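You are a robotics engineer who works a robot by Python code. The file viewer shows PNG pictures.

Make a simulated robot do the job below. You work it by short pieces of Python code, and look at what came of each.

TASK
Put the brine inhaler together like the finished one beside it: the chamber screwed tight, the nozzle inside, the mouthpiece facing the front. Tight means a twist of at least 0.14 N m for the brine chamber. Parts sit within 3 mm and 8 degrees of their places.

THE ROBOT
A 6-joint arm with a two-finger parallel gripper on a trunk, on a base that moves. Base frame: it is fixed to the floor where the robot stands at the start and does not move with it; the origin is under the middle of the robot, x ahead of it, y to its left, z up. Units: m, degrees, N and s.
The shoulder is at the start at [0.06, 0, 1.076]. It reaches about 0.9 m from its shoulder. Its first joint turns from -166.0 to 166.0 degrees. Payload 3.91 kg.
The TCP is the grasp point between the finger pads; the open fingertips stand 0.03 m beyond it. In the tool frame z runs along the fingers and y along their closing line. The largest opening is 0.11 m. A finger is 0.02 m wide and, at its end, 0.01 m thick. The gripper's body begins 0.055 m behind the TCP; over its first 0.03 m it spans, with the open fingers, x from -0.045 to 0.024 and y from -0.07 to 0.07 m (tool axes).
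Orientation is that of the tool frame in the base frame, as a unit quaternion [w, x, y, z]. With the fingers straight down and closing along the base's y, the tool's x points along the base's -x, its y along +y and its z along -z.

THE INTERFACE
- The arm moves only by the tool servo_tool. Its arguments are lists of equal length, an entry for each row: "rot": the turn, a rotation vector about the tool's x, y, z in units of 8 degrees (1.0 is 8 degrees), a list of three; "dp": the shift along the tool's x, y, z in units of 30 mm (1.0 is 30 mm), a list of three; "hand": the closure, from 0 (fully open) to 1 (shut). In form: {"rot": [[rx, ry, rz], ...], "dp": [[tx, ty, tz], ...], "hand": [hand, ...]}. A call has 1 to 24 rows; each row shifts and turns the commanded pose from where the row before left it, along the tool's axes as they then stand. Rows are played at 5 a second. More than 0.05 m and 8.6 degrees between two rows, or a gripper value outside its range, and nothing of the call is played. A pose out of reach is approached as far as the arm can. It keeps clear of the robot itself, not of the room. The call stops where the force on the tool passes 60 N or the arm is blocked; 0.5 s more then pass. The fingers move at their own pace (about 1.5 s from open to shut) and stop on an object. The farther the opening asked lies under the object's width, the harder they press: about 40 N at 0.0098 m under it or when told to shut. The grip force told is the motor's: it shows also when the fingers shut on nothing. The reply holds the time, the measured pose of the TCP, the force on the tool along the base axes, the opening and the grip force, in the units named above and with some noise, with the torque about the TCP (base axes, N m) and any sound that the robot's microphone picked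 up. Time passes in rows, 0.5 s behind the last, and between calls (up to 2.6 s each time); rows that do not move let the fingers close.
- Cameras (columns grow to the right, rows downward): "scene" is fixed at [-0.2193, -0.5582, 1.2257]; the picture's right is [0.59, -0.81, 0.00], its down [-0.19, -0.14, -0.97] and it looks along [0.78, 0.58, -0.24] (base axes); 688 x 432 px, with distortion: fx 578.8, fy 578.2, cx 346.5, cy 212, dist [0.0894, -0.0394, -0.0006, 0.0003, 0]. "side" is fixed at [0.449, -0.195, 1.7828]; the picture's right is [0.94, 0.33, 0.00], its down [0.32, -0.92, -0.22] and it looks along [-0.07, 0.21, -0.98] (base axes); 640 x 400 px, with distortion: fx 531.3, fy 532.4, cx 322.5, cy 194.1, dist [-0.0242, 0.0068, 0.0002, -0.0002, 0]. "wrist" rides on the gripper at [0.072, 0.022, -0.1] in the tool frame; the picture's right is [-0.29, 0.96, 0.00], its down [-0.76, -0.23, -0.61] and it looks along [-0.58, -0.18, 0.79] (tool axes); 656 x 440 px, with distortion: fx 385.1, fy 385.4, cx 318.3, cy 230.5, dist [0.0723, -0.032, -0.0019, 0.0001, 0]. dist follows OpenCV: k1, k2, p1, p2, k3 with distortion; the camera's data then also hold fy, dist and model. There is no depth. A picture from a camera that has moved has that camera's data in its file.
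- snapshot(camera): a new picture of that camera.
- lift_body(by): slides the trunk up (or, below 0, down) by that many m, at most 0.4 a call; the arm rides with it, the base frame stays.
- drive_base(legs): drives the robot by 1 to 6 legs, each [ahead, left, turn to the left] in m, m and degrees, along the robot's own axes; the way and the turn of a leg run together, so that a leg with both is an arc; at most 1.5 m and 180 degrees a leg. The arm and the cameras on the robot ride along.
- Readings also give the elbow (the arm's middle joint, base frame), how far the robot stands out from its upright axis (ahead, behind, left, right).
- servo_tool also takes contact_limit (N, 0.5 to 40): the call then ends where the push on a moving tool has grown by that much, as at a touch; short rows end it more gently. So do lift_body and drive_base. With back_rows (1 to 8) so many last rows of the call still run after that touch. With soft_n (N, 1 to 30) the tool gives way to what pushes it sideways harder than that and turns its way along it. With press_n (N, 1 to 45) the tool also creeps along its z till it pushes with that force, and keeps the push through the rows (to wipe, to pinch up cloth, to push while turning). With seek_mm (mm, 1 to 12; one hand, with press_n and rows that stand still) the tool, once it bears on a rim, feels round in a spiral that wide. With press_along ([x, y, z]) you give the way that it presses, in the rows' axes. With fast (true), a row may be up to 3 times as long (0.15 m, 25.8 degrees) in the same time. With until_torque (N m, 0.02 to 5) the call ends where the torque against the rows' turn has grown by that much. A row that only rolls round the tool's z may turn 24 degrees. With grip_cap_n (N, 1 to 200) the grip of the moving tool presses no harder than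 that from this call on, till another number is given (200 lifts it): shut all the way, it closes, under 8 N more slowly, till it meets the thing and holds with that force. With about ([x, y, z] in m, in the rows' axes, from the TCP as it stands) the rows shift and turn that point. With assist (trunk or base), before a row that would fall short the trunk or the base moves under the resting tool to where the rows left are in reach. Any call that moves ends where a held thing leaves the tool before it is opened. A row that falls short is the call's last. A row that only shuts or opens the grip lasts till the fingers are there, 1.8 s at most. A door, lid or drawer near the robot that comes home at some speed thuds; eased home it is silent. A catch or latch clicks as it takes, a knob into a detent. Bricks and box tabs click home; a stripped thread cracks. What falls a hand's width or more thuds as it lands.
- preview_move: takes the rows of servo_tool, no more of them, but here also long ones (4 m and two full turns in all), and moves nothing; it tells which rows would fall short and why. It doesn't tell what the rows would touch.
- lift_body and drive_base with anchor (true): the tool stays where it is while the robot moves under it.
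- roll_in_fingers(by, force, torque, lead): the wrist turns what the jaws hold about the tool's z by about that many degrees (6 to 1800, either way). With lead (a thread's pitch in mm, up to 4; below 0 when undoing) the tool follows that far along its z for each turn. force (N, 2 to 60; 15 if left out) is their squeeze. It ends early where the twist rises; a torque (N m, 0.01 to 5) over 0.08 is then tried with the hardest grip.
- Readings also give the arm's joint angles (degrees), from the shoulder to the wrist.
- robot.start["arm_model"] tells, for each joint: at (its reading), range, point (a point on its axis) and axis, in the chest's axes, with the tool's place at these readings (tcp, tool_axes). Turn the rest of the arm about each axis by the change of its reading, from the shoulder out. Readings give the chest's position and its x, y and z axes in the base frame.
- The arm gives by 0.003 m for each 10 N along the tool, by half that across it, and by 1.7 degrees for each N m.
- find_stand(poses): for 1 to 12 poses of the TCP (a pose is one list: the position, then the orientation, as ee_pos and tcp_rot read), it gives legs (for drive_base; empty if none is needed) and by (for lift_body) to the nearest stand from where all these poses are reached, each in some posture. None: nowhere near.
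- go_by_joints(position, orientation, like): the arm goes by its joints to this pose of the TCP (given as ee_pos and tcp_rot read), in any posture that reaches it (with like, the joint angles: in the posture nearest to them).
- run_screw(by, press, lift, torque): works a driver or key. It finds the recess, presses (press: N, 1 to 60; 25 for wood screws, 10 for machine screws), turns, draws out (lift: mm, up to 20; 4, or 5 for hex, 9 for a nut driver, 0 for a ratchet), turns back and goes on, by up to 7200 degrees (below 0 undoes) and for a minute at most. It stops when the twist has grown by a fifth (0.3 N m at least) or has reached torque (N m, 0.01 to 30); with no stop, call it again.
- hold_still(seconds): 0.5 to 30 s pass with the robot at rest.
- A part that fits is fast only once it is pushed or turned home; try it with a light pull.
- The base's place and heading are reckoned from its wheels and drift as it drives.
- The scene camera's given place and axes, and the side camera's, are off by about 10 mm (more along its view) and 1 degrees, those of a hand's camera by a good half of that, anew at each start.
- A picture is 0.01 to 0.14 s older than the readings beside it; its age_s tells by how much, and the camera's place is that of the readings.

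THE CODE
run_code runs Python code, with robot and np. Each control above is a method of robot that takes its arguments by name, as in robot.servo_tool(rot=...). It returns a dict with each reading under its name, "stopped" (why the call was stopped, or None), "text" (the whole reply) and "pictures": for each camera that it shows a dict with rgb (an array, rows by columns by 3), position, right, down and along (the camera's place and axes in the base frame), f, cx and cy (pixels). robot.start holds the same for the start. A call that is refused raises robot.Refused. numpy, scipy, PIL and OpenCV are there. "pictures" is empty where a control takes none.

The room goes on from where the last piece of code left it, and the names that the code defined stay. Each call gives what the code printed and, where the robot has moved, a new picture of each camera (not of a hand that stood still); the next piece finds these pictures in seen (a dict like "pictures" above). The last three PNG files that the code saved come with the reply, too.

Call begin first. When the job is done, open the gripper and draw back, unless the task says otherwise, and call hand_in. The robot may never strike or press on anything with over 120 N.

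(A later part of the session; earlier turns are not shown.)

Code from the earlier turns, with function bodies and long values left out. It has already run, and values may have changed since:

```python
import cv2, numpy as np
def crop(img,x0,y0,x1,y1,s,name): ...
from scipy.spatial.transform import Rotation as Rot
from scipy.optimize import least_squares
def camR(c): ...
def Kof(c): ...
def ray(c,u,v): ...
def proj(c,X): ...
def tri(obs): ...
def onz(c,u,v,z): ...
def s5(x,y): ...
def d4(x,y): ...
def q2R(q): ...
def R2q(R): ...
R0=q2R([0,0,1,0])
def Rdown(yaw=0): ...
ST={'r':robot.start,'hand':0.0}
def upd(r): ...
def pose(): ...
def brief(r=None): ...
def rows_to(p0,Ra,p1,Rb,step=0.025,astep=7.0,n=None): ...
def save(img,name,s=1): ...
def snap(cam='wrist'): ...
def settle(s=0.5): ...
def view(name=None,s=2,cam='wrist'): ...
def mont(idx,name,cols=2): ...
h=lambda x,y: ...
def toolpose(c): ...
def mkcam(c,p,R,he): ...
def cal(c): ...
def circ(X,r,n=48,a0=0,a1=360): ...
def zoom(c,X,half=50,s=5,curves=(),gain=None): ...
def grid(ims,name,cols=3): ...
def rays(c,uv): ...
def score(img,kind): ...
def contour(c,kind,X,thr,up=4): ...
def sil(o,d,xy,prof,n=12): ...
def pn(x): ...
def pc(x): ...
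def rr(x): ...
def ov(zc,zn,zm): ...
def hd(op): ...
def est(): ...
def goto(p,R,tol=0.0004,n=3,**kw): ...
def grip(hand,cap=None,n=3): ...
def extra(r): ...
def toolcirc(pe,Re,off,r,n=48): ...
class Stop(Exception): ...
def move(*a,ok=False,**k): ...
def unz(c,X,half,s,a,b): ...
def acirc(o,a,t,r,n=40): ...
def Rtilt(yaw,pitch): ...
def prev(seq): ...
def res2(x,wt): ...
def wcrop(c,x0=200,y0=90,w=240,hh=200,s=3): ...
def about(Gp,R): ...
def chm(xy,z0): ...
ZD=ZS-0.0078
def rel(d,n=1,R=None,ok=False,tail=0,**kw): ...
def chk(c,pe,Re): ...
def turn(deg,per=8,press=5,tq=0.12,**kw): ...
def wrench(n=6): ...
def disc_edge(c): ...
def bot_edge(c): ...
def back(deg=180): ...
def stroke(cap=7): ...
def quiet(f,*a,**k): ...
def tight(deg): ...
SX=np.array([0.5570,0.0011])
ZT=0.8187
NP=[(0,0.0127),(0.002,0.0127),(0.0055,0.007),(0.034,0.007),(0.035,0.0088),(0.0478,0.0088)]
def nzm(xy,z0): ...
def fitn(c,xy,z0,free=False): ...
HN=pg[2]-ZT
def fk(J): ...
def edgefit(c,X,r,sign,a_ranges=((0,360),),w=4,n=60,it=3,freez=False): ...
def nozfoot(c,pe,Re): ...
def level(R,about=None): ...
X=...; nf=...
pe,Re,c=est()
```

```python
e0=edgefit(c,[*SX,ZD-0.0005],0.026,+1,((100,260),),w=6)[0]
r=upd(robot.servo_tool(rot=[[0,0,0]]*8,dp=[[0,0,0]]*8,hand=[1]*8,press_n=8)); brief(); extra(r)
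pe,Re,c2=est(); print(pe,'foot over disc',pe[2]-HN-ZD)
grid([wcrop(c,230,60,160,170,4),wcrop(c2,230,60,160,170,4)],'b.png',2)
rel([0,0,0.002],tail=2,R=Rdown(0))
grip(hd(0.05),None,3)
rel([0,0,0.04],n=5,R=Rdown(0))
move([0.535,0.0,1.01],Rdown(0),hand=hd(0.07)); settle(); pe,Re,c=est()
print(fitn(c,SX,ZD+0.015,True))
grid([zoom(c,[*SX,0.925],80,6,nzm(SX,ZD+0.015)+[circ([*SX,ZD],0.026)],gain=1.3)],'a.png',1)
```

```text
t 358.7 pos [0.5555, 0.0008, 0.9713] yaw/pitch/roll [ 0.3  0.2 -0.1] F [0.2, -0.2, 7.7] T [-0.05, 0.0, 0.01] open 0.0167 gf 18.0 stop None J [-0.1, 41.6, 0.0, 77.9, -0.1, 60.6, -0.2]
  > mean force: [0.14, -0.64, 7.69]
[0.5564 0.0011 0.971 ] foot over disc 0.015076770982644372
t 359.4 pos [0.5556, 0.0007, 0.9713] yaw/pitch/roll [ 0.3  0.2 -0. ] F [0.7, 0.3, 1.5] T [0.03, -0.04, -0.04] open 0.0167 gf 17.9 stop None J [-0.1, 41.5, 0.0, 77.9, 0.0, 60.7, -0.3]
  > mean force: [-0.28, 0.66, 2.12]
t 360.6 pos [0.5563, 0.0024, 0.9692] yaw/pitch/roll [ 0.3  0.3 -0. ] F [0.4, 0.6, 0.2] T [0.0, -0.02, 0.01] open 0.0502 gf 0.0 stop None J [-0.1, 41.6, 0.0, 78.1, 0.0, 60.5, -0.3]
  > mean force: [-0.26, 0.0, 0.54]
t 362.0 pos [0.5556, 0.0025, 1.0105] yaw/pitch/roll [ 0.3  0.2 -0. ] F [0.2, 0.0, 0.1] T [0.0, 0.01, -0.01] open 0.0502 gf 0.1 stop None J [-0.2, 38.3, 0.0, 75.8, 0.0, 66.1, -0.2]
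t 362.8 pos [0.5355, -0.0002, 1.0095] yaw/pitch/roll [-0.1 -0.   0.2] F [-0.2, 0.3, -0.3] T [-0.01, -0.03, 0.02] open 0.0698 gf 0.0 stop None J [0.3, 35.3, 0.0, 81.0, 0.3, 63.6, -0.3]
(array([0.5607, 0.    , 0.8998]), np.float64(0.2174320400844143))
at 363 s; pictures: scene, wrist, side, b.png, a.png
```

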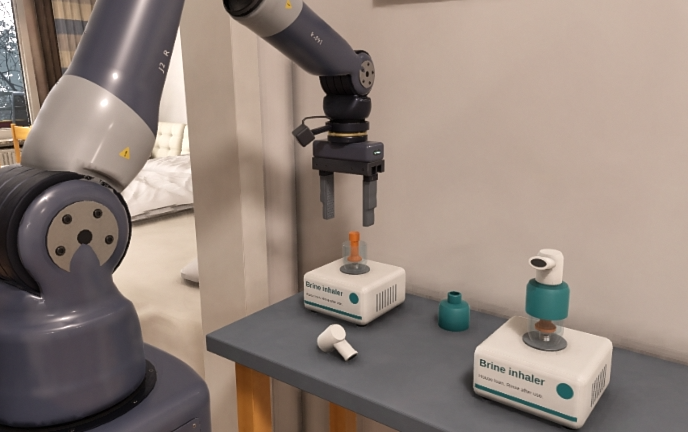

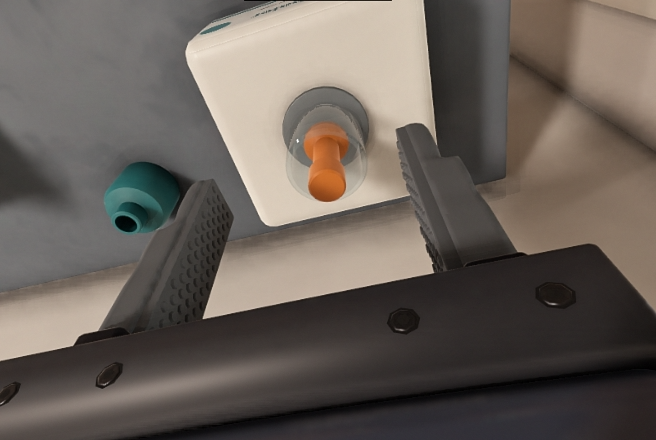

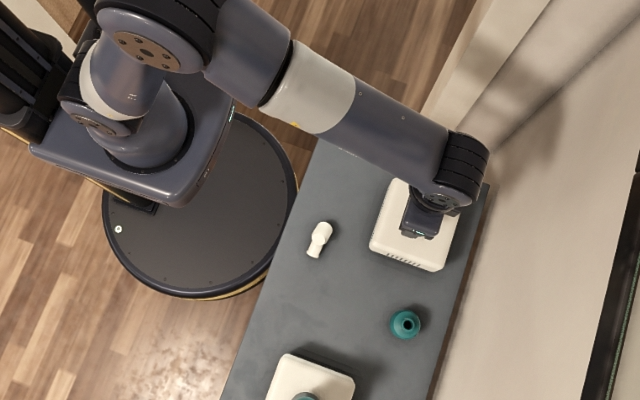

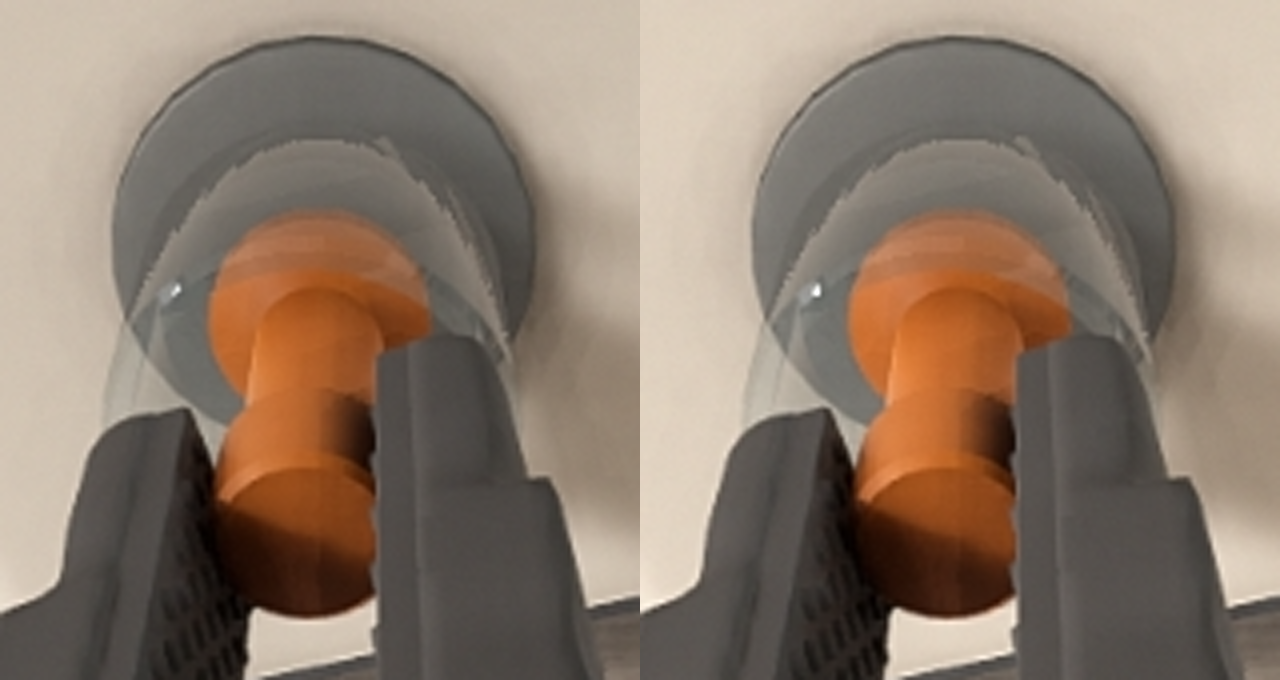

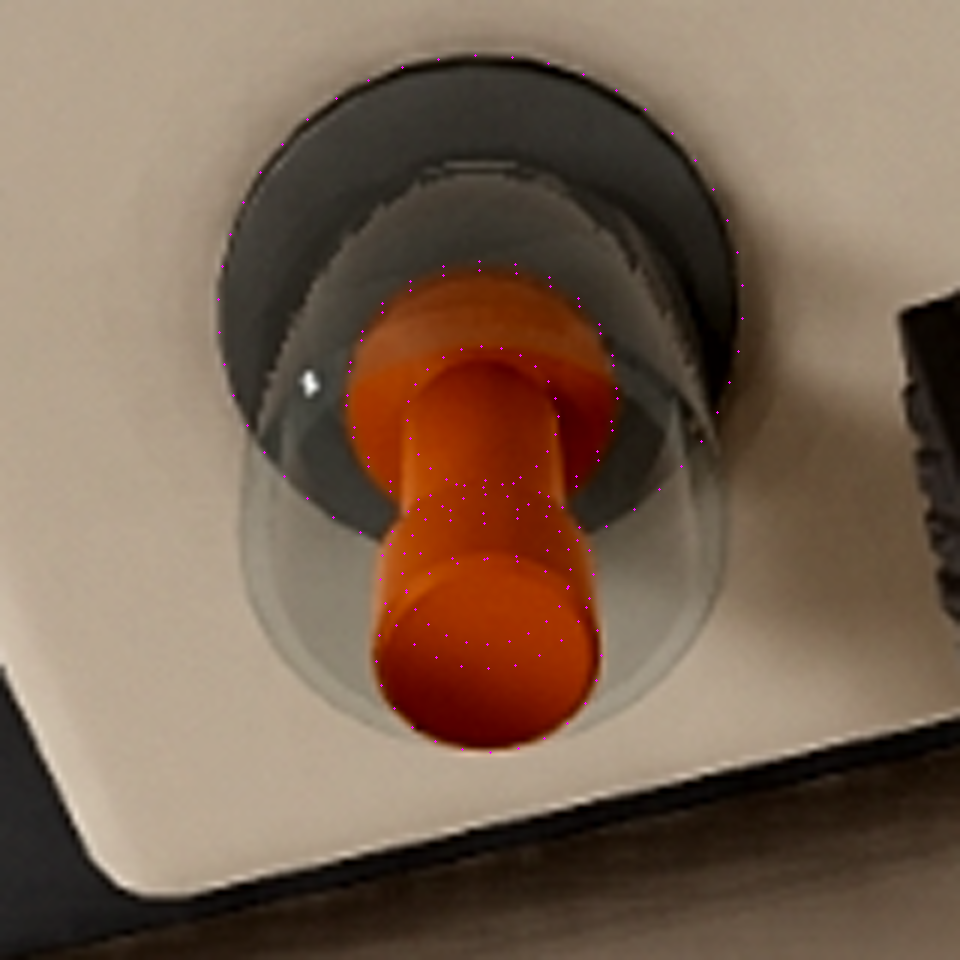

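```python
CX=np.array([0.5935,-0.1684])
CPf=[(0,0.0242),(0.0325,0.0242),(0.0365,0.0215),(0.041,0.0108),(0.052,0.0108)]
def cpm(xy,z0): return [circ([*xy,z0+z],r,36) for z,r in CPf]
def fitc(c,xy,z0,sel=None):
    uv=contour(c,'t',[*xy,z0+0.02],0.3)
    if sel: uv=uv[sel(uv)]
    o_,d_=rays(c,uv)
    s=least_squares(lambda x:sil(o_,d_,x[:2],[(z0+z,r) for z,r in CPf])*1000,[*xy],x_scale=.001,loss='cauchy',f_scale=0.2); return s.x,np.median(np.abs(s.fun))
move([0.58,-0.15,1.0],Rdown(0),hand=hd(0.075))
move([CX[0],CX[1],0.93],Rdown(0),step=0.015)
pe,Re,c=goto([CX[0],CX[1],0.905],Rdown(0),step=0.01,n=1)
print(fitc(c,CX,ZT))
grid([zoom(c,[*CX,ZT+0.025],90,5,cpm(CX,ZT))],'a.png',1)
```

```text
t 365.2 pos [0.5801, -0.1506, 1.0007] yaw/pitch/roll [-0.1 -0.2 -0. ] F [-0.2, -0.7, -0.9] T [0.0, 0.01, -0.05] open 0.0748 gf 0.1 stop None J [16.2, 45.0, 0.0, 66.1, 0.1, 68.6, -16.1]
t 366.6 pos [0.5934, -0.1694, 0.9286] yaw/pitch/roll [-0.1 -0.2 -0. ] F [0.2, -0.4, 0.5] T [0.0, 0.0, 0.0] open 0.0748 gf 0.1 stop None J [17.7, 53.4, 0.0, 64.4, 0.1, 62.0, -17.5]
est [ 0.5936 -0.1693  0.9054] [ 0.25  0.12 -0.24] F [-0.2, -0.7, -0.6] open 0.0748
(array([ 0.5925, -0.1681]), np.float64(0.1413489010668005))
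at 368 s; pictures: scene, wrist, side, a.png
```

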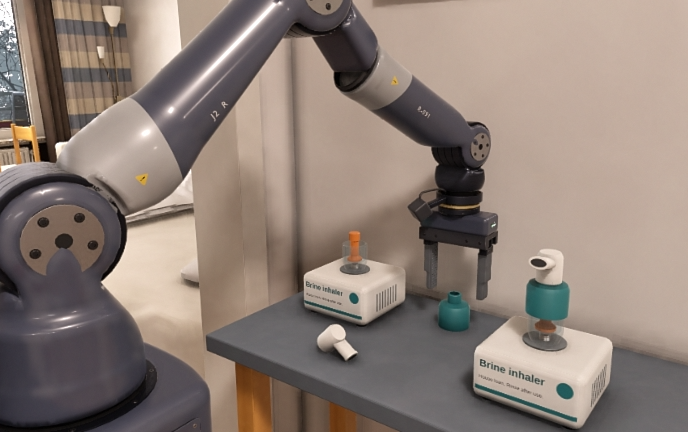

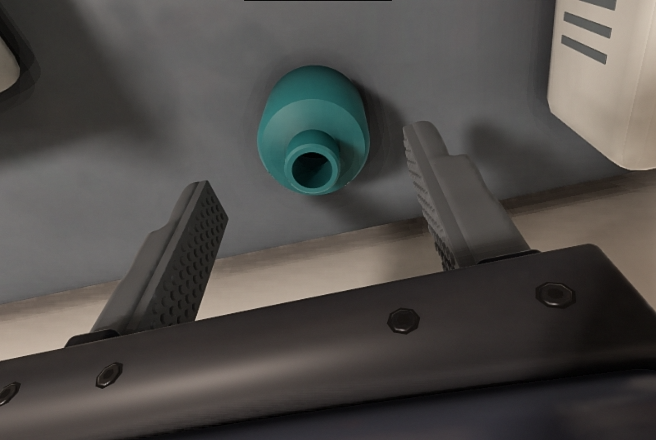

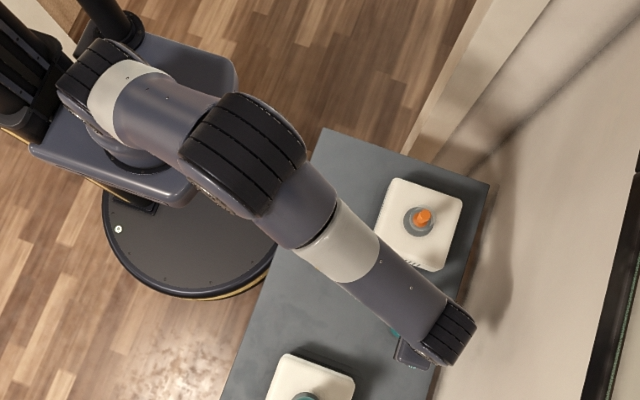

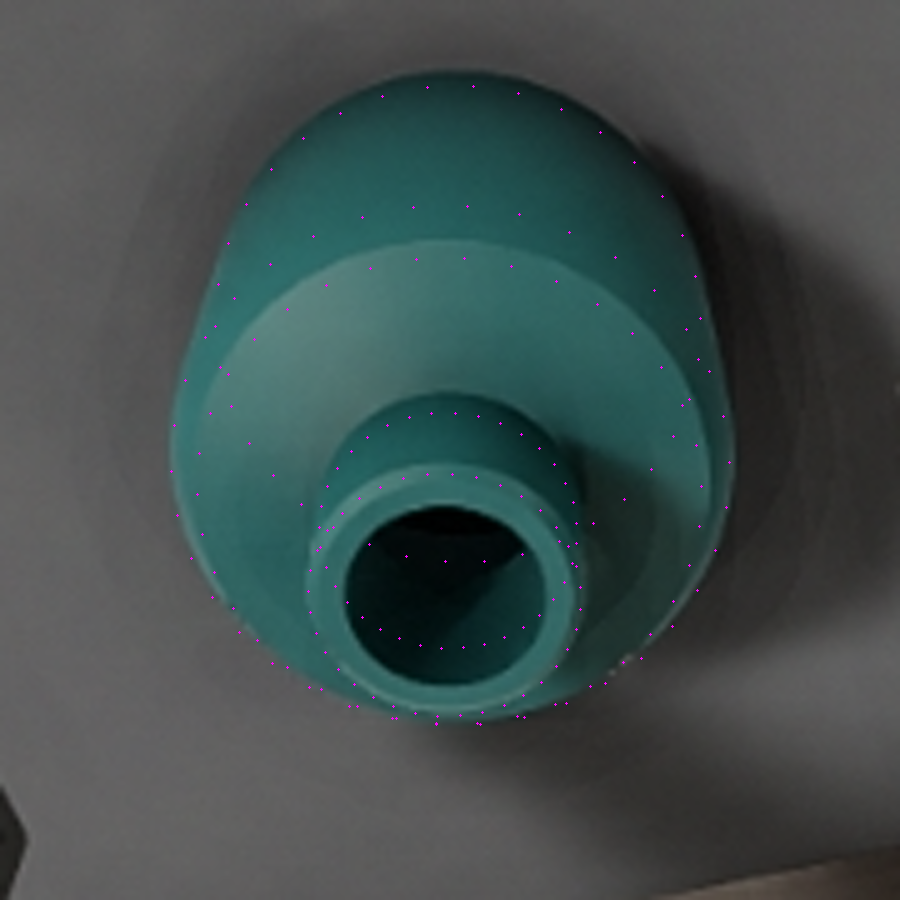

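```python
CX=np.array([0.5930,-0.1682])
move([CX[0],CX[1],0.857],Rdown(0),step=0.008,contact_limit=4)
for k in range(3):
    settle(); pe,Re,c=est(); xy,sd=fitc(c,CX,ZT); d=Re.inv().apply(np.r_[xy,ZT+0.018]-pe); print(pe,(Re*R0.inv()).as_euler('zyx',degrees=True).round(2),'cap in tool',d,sd)
    if np.hypot(*d[:2])<0.0007 and (Re*R0.inv()).magnitude()<np.radians(.4): break
    if k<2: 
        level(Rdown(0)); rel(Re.apply([d[0],d[1],0]))
grip(1.0,30,8)
settle(); pg,Rg,c=est(); print(pg,(Rg*R0.inv()).as_euler('zyx',degrees=True).round(2),fitc(c,CX,ZT))
grid([zoom(c,[*CX,ZT+0.025],100,5,cpm(pg[:2],ZT))],'a.png',1)
```

```text
t 370.6 pos [0.5924, -0.1682, 0.8565] yaw/pitch/roll [ 0.2  0.1 -0.2] F [0.3, 0.5, 0.6] T [-0.03, 0.0, 0.01] open 0.0748 gf 0.0 stop None J [17.4, 60.3, 0.0, 65.1, -0.3, 54.5, -17.4]
[ 0.5926 -0.1677  0.8569] [ 0.21  0.11 -0.24] cap in tool [-0.0002 -0.0006  0.0202] 0.2469252909510014
t 373.9 pos [0.5917, -0.1674, 0.8575] yaw/pitch/roll [ 0.2  0.2 -0. ] F [0.3, 0.5, -0.3] T [0.03, 0.01, -0.01] open 0.0479 gf 27.1 stop None J [17.5, 60.3, 0.0, 65.1, 0.0, 54.7, -17.7]
  > mean force: [0.02, 0.16, 0.04]
[ 0.592  -0.167   0.8577] [0.23 0.15 0.04] (array([ 0.5923, -0.168 ]), np.float64(0.6743293465250877))
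at 374 s; pictures: scene, wrist, side, a.png
```

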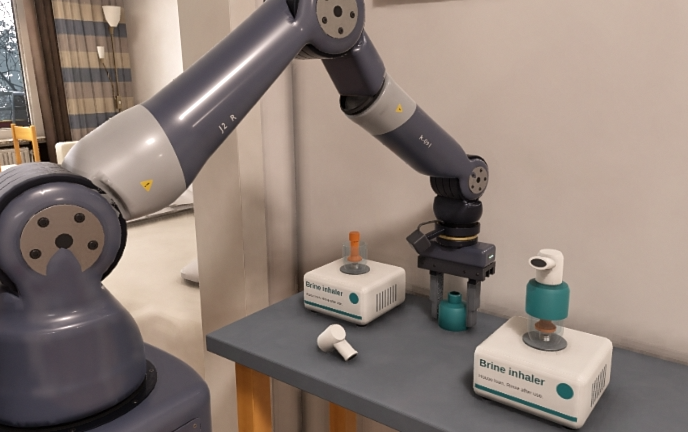

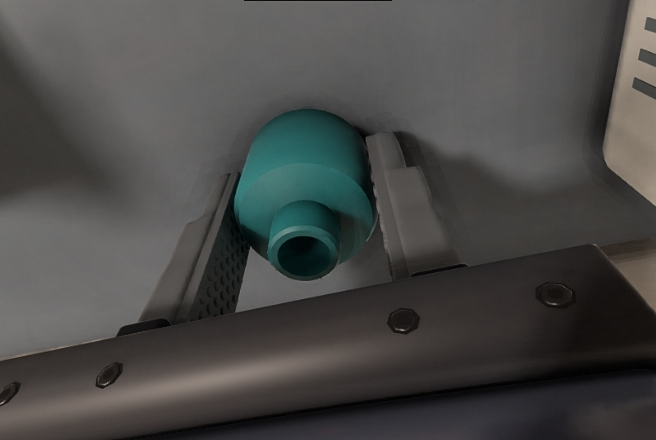

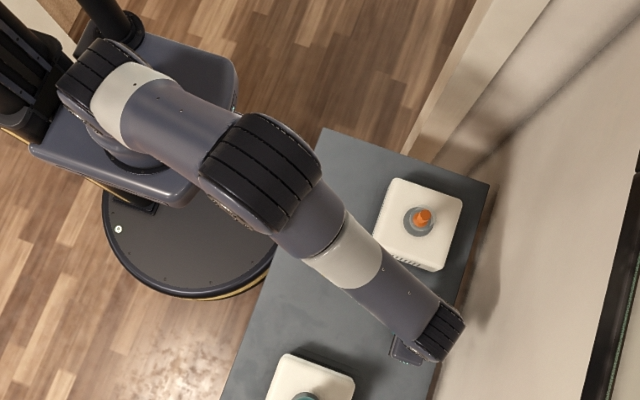

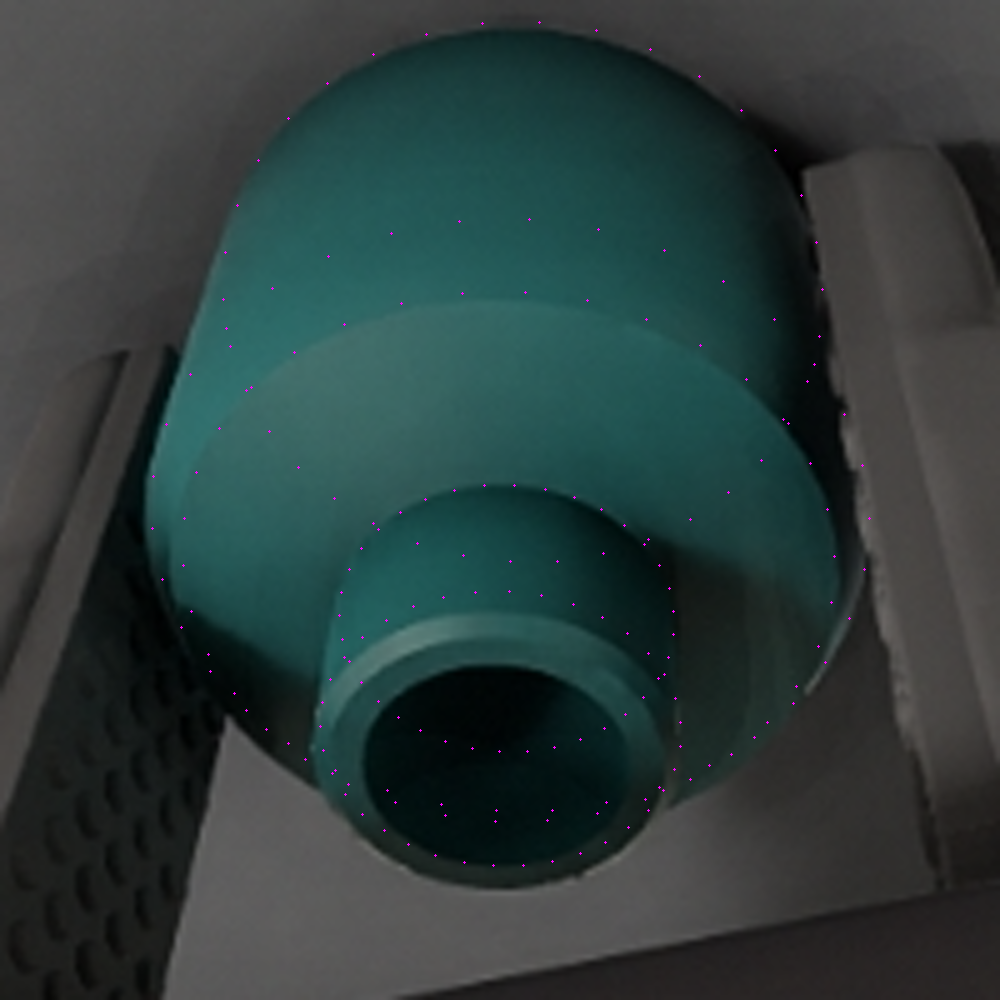

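```python
HC=0.0386; c1=c
move(pg+[0,0,0.006],Rdown(0),step=0.003); settle(1)
move([0.565,-0.135,0.868],Rdown(0),step=0.008)
move([0.56,-0.125,0.94],Rdown(0),step=0.008)
move([0.557,-0.06,0.945],Rdown(0),step=0.008)
move([0.557,-0.055,1.002],Rdown(0),step=0.008)
move([SX[0],SX[1],1.002],Rdown(0),step=0.006)
move([SX[0],SX[1],ZD+0.0445+HC+0.007],Rdown(0),step=0.004,contact_limit=3)
def capfoot(c,pe,Re):
    X=pe+Re.apply([0,0,HC]); u0,v0=proj(c,X)[0]
    return fitc(c,X[:2],X[2],sel=lambda uv:(uv[:,1]<v0-12))[0]
settle(); pe,Re,c=est(); X,q=edgefit(c,[*SX,ZD-0.0005],0.026,+1,((100,240),),w=6); nf=capfoot(c,pe,Re); d=X[:2]-nf
print(pe,(Re*R0.inv()).as_euler('zyx',degrees=True).round(2),'disc',X,q,'foot',nf,'d',d)
grid([wcrop(c1,210,40,200,250,3),wcrop(c,210,40,200,250,3)],'b.png',2)
grid([zoom(c,[*SX,0.93],90,5,chm(X[:2],ZD)+[circ(X,0.026),circ([*nf,pe[2]-HC],0.0242)],gain=1.3)],'a.png',1)
```

```text
t 375.4 pos [0.5943, -0.1675, 0.8649] yaw/pitch/roll [-0.2  0.2 -0.1] F [1.4, 0.0, 0.4] T [0.0, 0.02, 0.0] open 0.0479 gf 27.4 stop None J [17.4, 59.7, 0.0, 64.8, 0.0, 55.6, -17.1]
t 378.0 pos [0.5646, -0.1349, 0.8684] yaw/pitch/roll [ 0.1 -0.2  0.2] F [-0.1, 0.0, 0.8] T [-0.03, 0.02, 0.0] open 0.0479 gf 27.2 stop None J [15.1, 54.8, 0.0, 74.7, 0.4, 50.2, -15.5]
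t 380.3 pos [0.5588, -0.1252, 0.9382] yaw/pitch/roll [ 0.1 -0.2  0.2] F [-0.6, -0.1, 0.0] T [0.01, -0.03, -0.02] open 0.0479 gf 27.1 stop None J [14.2, 46.5, 0.0, 75.6, 0.4, 57.7, -14.5]
t 382.4 pos [0.5571, -0.0607, 0.9463] yaw/pitch/roll [ 0.1  0.2 -0.2] F [1.0, -0.8, -1.0] T [-0.02, -0.01, 0.0] open 0.0479 gf 27.0 stop None J [6.8, 44.4, 0.0, 78.0, -0.2, 57.7, -6.9]
t 384.2 pos [0.5563, -0.0543, 1.0019] yaw/pitch/roll [-0.3  0.2 -0.1] F [-0.3, -1.0, -1.1] T [-0.03, 0.0, 0.03] open 0.0479 gf 27.0 stop None J [6.2, 39.5, 0.0, 75.4, -0.2, 65.3, -5.8]
t 386.6 pos [0.5596, 0.0008, 1.0008] yaw/pitch/roll [ 0.1 -0.1  0. ] F [0.4, 0.4, 0.1] T [0.02, 0.03, 0.03] open 0.0479 gf 27.7 stop None J [-0.1, 39.2, 0.0, 75.9, 0.0, 64.8, 0.0]
t 388.0 pos [0.5566, 0.0007, 0.9819] yaw/pitch/roll [ 0.1 -0.2  0. ] F [0.0, 0.3, -0.1] T [0.0, 0.02, 0.01] open 0.0479 gf 27.4 stop None J [-0.1, 40.5, 0.0, 77.7, 0.1, 61.7, 0.0]
[0.5576 0.001  0.9815] [ 0.14 -0.13  0.01] disc [0.5576 0.0006 0.8905] 0.10331405995187351 foot [ 0.5603 -0.    ] d [-0.0027  0.0006]
at 389 s; pictures: scene, wrist, side, b.png, a.png
```

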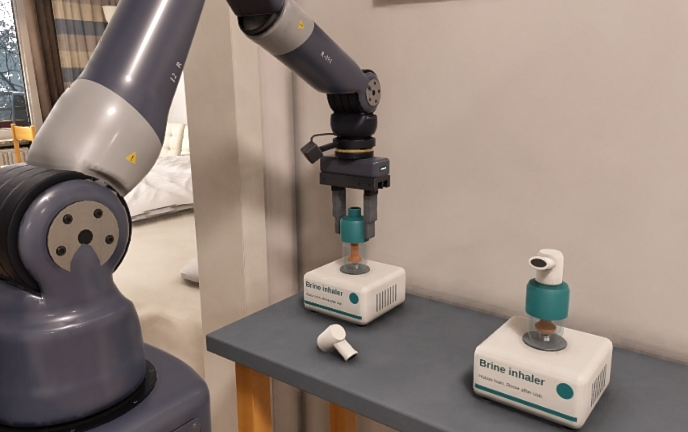

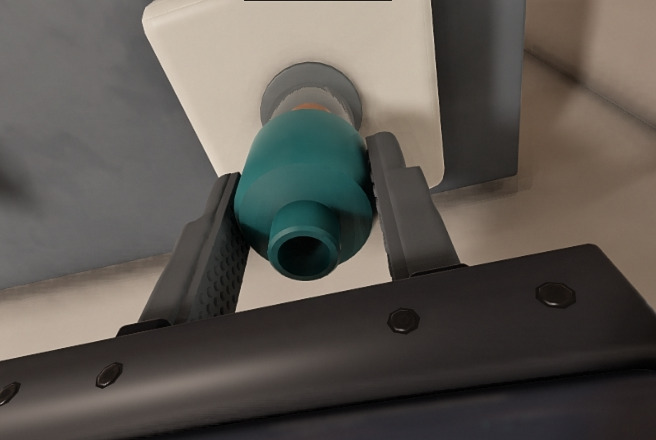

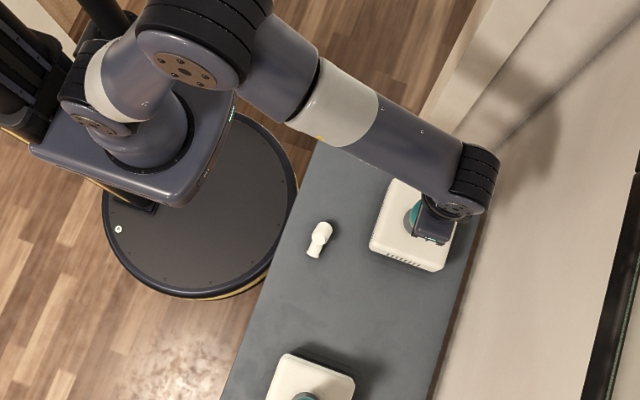

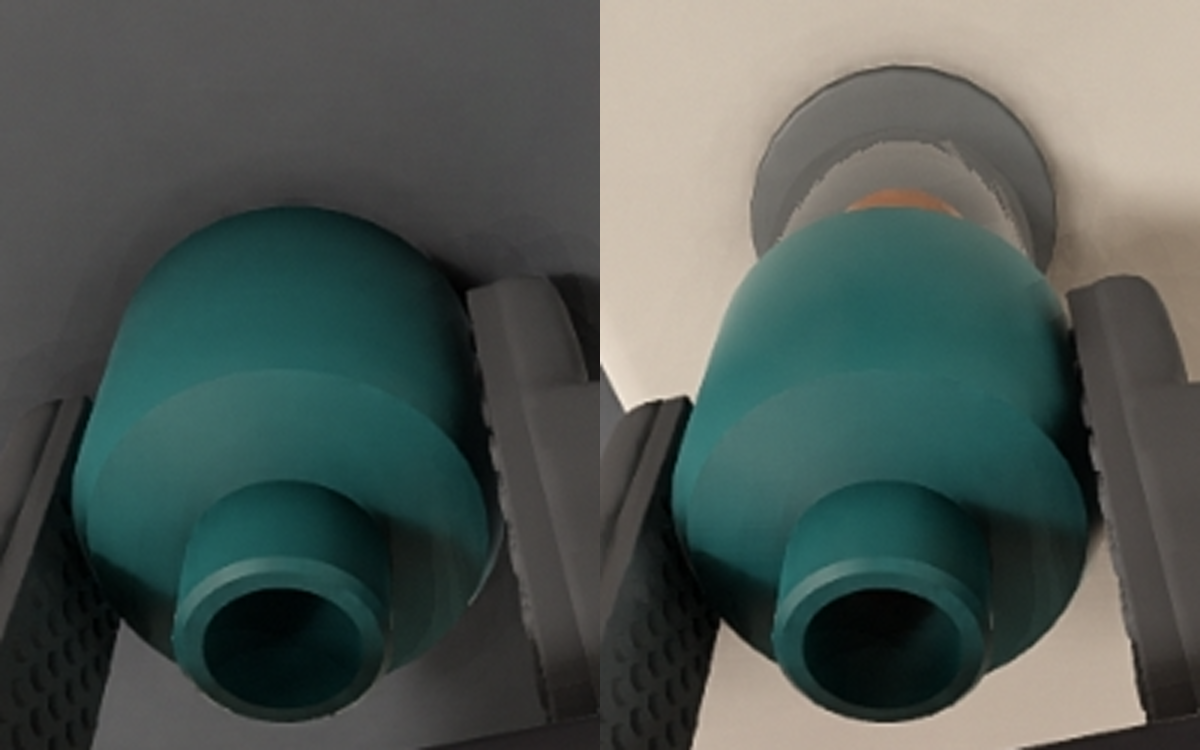

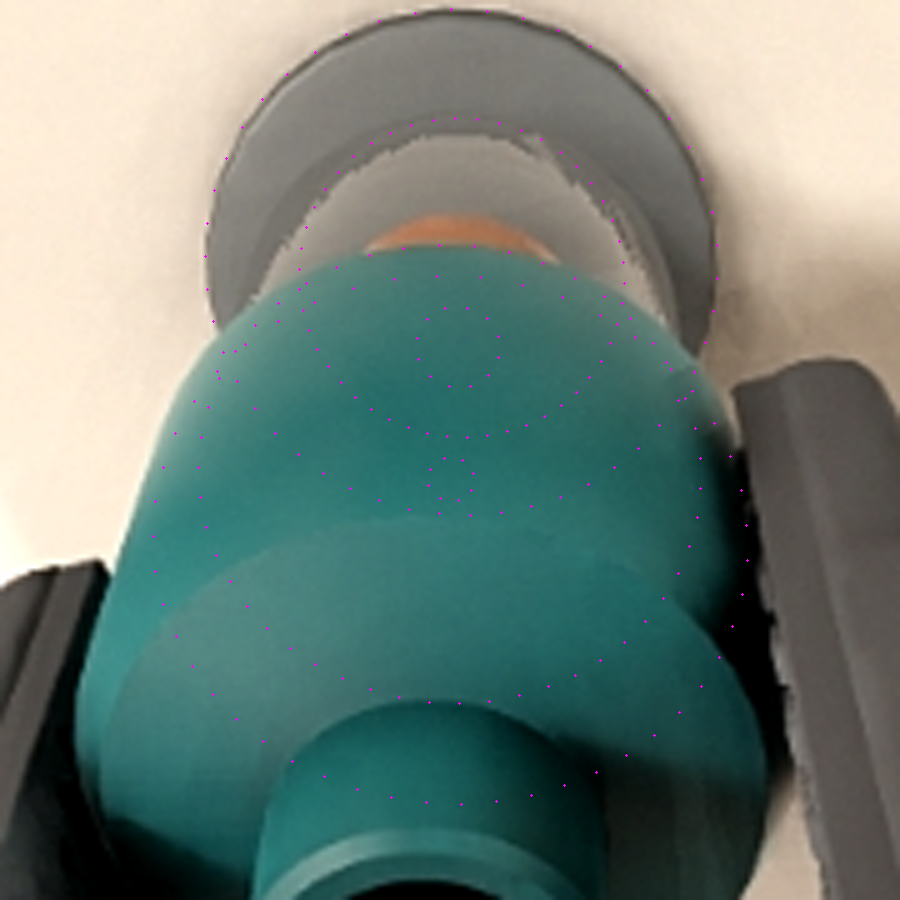

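```python
r=rel([0,0,-0.018],n=18,R=Rdown(0),contact_limit=4,ok=True)
settle(); extra(ST['r']); pe,Re,c=est(); print(pe,'cap foot over disc',pe[2]-HC-ZD)
X,q=edgefit(c,[*SX,ZD-0.0005],0.026,+1,((100,240),),w=6); print(X,X[:2]-pe[:2])
grid([wcrop(c1,210,40,200,250,3),wcrop(c,210,40,200,250,3)],'b.png',2)
```

```text
t 392.7 pos [0.5556, 0.0012, 0.9677] yaw/pitch/roll [ 0.1 -0.1  0.1] F [-1.3, 0.2, -1.6] T [0.01, 0.02, 0.01] open 0.0479 gf 27.0 stop stopped in row 18: the force on the tool changed by as much as was asked; the commanded pose now lies on the row's line, as far along as the tool got J [0.0, 41.7, 0.0, 78.6, 0.1, 59.7, -0.1]
  > heard: snap
  > stopped in row 18: the force on the tool changed by as much as was asked; the commanded pose now lies on the row's line, as far along as the tool got
  > mean force: [0.52, -0.55, -1.32]
[0.5558 0.0011 0.9668] cap foot over disc 0.03721485586573903
[0.5565 0.0007 0.8905] [ 0.0007 -0.0005]
at 393 s; pictures: scene, wrist, side, b.png
```

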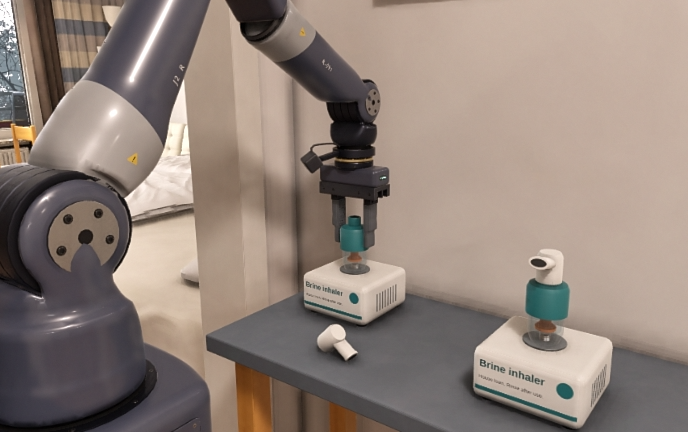

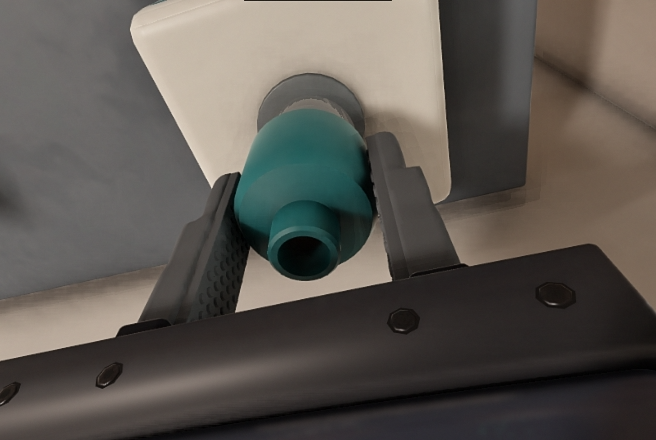

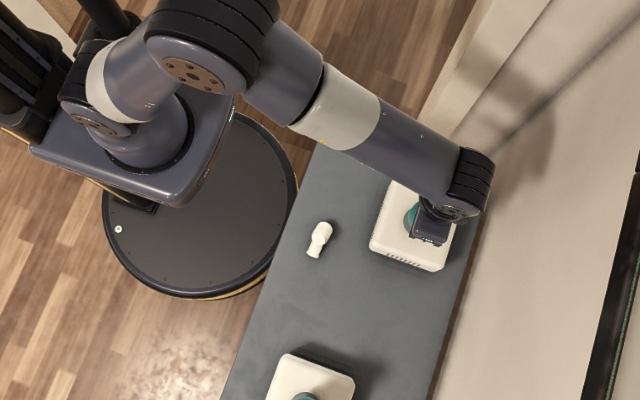

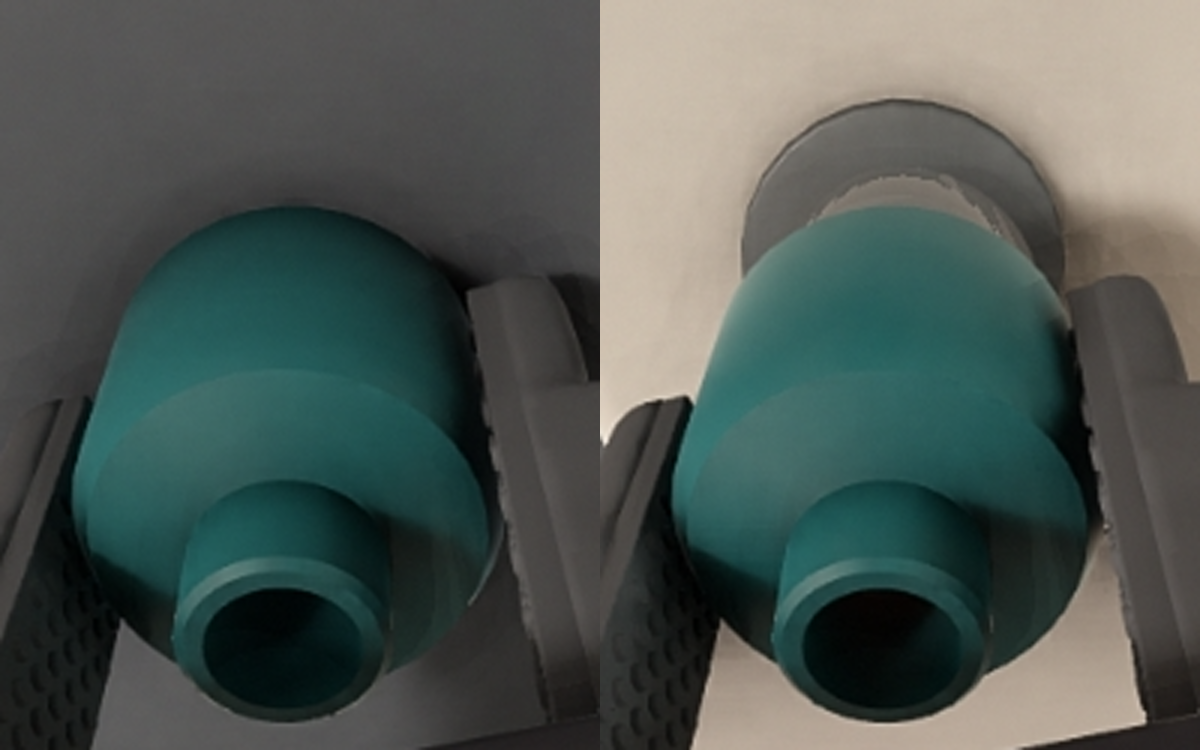

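```python
r=upd(robot.servo_tool(rot=[[0,0,0]]*8,dp=[[0,0,0]]*8,hand=[1]*8,press_n=10)); brief(); extra(r)
c2=view(); 
for i in range(7):
    r=rel([0,0,0.001 if i else 0.002],tail=3,R=Rdown(0))
    if r['mean force'][2]<-2.5: break
c3=view()
def dedge(c):
    g=c['rgb'].astype(float).mean(2); out=[]
    for x in range(302,322,3):
        col=g[55:95,x-1:x+2].mean(1); d=np.diff(col); k=np.argmin(d[1:-1])+1; w=np.clip(-d[k-1:k+2],0,None); out.append(55+k+.5+(w[2]-w[0])/w.sum())
    return np.mean(out)
print([dedge(x) for x in (c,c2,c3)])
rel([0,0,-0.001],tail=1,R=Rdown(0))
grip(hd(0.075),None,3)
rel([0,0,0.06],n=6,R=Rdown(0))
```

```text
t 394.9 pos [0.5555, 0.0013, 0.9676] yaw/pitch/roll [ 0.1 -0.2  0. ] F [0.6, -2.0, 10.8] T [-0.06, 0.07, 0.04] open 0.0479 gf 26.8 stop None J [-0.1, 41.8, 0.0, 78.6, 0.0, 59.5, 0.0]
  > mean force: [0.87, -2.08, 9.53]
t 395.8 pos [0.5555, 0.0013, 0.9676] yaw/pitch/roll [ 0.1 -0.2  0. ] F [0.8, -3.0, 5.9] T [0.04, 0.05, 0.01] open 0.0479 gf 27.7 stop None J [-0.1, 41.7, 0.0, 78.6, 0.0, 59.5, 0.0]
  > mean force: [1.14, -2.08, 4.99]
t 396.7 pos [0.5555, 0.0013, 0.9676] yaw/pitch/roll [ 0.1 -0.2  0. ] F [1.2, -1.7, 3.7] T [-0.02, 0.04, 0.02] open 0.0479 gf 26.8 stop None J [-0.1, 41.7, 0.0, 78.6, 0.0, 59.5, 0.0]
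  > mean force: [1.38, -2.17, 3.52]
t 397.6 pos [0.5555, 0.0013, 0.9676] yaw/pitch/roll [ 0.1 -0.2  0. ] F [2.1, -2.3, 0.6] T [-0.01, 0.02, 0.04] open 0.0479 gf 27.3 stop None J [-0.1, 41.7, 0.0, 78.7, 0.0, 59.5, 0.0]
  > mean force: [1.1, -2.26, 1.51]
t 398.5 pos [0.5556, 0.0012, 0.9676] yaw/pitch/roll [ 0.1 -0.1  0. ] F [0.4, 0.0, -1.1] T [-0.03, -0.03, 0.01] open 0.0479 gf 27.0 stop None J [0.0, 41.7, 0.0, 78.6, 0.1, 59.6, -0.1]
  > mean force: [0.07, -0.33, -1.02]
t 399.4 pos [0.5557, 0.0012, 0.9677] yaw/pitch/roll [ 0.1 -0.1  0. ] F [0.2, 0.4, -6.5] T [0.03, 0.01, 0.01] open 0.0479 gf 26.8 stop None J [0.0, 41.7, 0.0, 78.6, 0.1, 59.7, -0.1]
  > mean force: [0.36, -0.18, -5.84]
[np.float64(72.82201086473027), np.float64(72.77821727591633), np.float64(72.85303689585665)]
t 399.9 pos [0.5556, 0.0013, 0.9676] yaw/pitch/roll [ 0.1 -0.2  0. ] F [-0.1, -2.0, -5.1] T [-0.04, 0.0, 0.03] open 0.0479 gf 27.3 stop None J [-0.1, 41.6, 0.0, 78.7, 0.0, 59.6, 0.0]
t 401.5 pos [0.5556, 0.0019, 0.9674] yaw/pitch/roll [ 0.1 -0.1  0. ] F [0.2, -0.4, 0.3] T [-0.03, 0.0, 0.01] open 0.075 gf 0.0 stop None J [-0.1, 41.7, 0.0, 78.6, 0.0, 59.7, 0.0]
  > mean force: [-0.23, -0.35, -0.41]
t 403.1 pos [0.5559, 0.0007, 1.0284] yaw/pitch/roll [ 0.1 -0.1  0. ] F [0.1, 0.1, 0.2] T [-0.04, 0.01, -0.04] open 0.075 gf 0.0 stop None J [-0.1, 36.6, 0.0, 75.0, 0.0, 68.4, 0.0]
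at 403 s; pictures: scene, wrist, side
```

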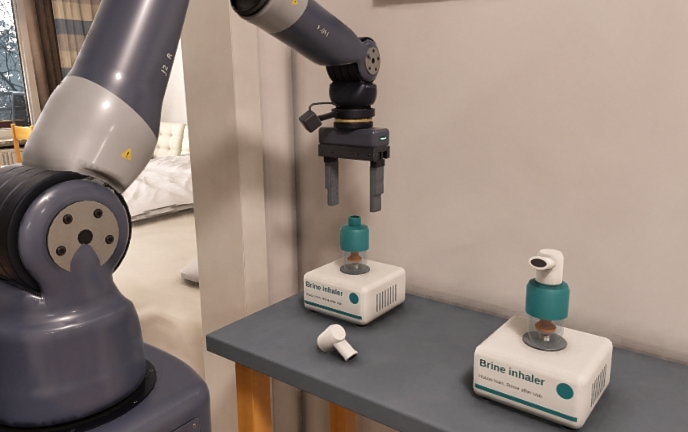

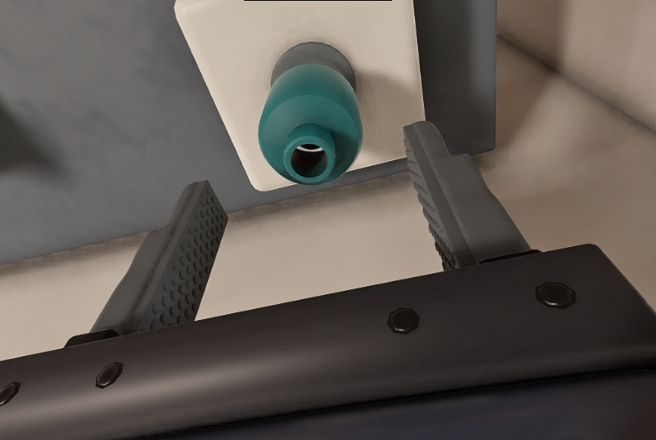

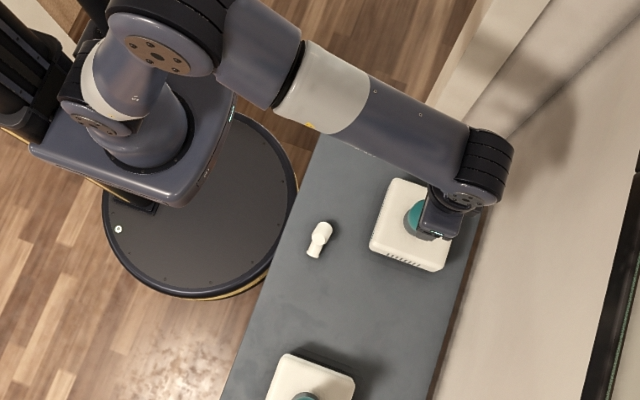

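```python
move([0.46,-0.04,1.04],Rdown(0),hand=hd(0.09))
move([0.375,-0.075,0.93],Rdown(0)); settle(); pe,Re,m1=est()
move([0.40,-0.09,0.93],Rdown(90)); settle(); pe,Re,m2=est()
move([0.40,-0.055,0.93],Rdown(-90)); settle(); pe,Re,m3=est()
MZ=[0.404,-0.075,0.84]
grid([zoom(c,MZ,90,3) for c in (m1,m2,m3)],'a.png',3)
```

```text
t 404.5 pos [0.4599, -0.0388, 1.0386] yaw/pitch/roll [-0.5 -0.1  0.1] F [-0.6, 0.4, -0.1] T [0.02, -0.02, -0.01] open 0.0902 gf 0.1 stop None J [5.7, 22.9, 0.0, 94.0, 0.1, 62.9, -5.3]
t 406.1 pos [0.3755, -0.0764, 0.9309] yaw/pitch/roll [0.1 0.1 0.1] F [-0.4, 0.6, 0.8] T [0.02, 0.02, 0.01] open 0.0902 gf 0.0 stop None J [13.6, 26.4, 0.0, 114.4, 0.2, 39.1, -13.9]
t 409.6 pos [0.3995, -0.0885, 0.9293] yaw/pitch/roll [90.2  0.  -0. ] F [0.0, -0.7, -0.1] T [-0.01, 0.0, 0.01] open 0.0902 gf 0.2 stop None J [14.8, 29.4, 0.0, 109.7, 0.2, 40.9, -105.2]
t 413.3 pos [0.3983, -0.0732, 0.9291] yaw/pitch/roll [162.2   0.   -1. ] F [-0.3, 0.9, 0.4] T [0.0, -0.01, 0.0] open 0.0902 gf 0.0 stop None J [11.7, 29.0, 0.0, 110.3, -1.6, 40.5, -172.8]
  > out of reach, approached as far as the arm can: row 1 (row 1: joint 6 at its end (1 is at the shoulder); short by 0.001 m and 6.0 degrees)
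at 414 s; pictures: scene, wrist, side, a.png
```

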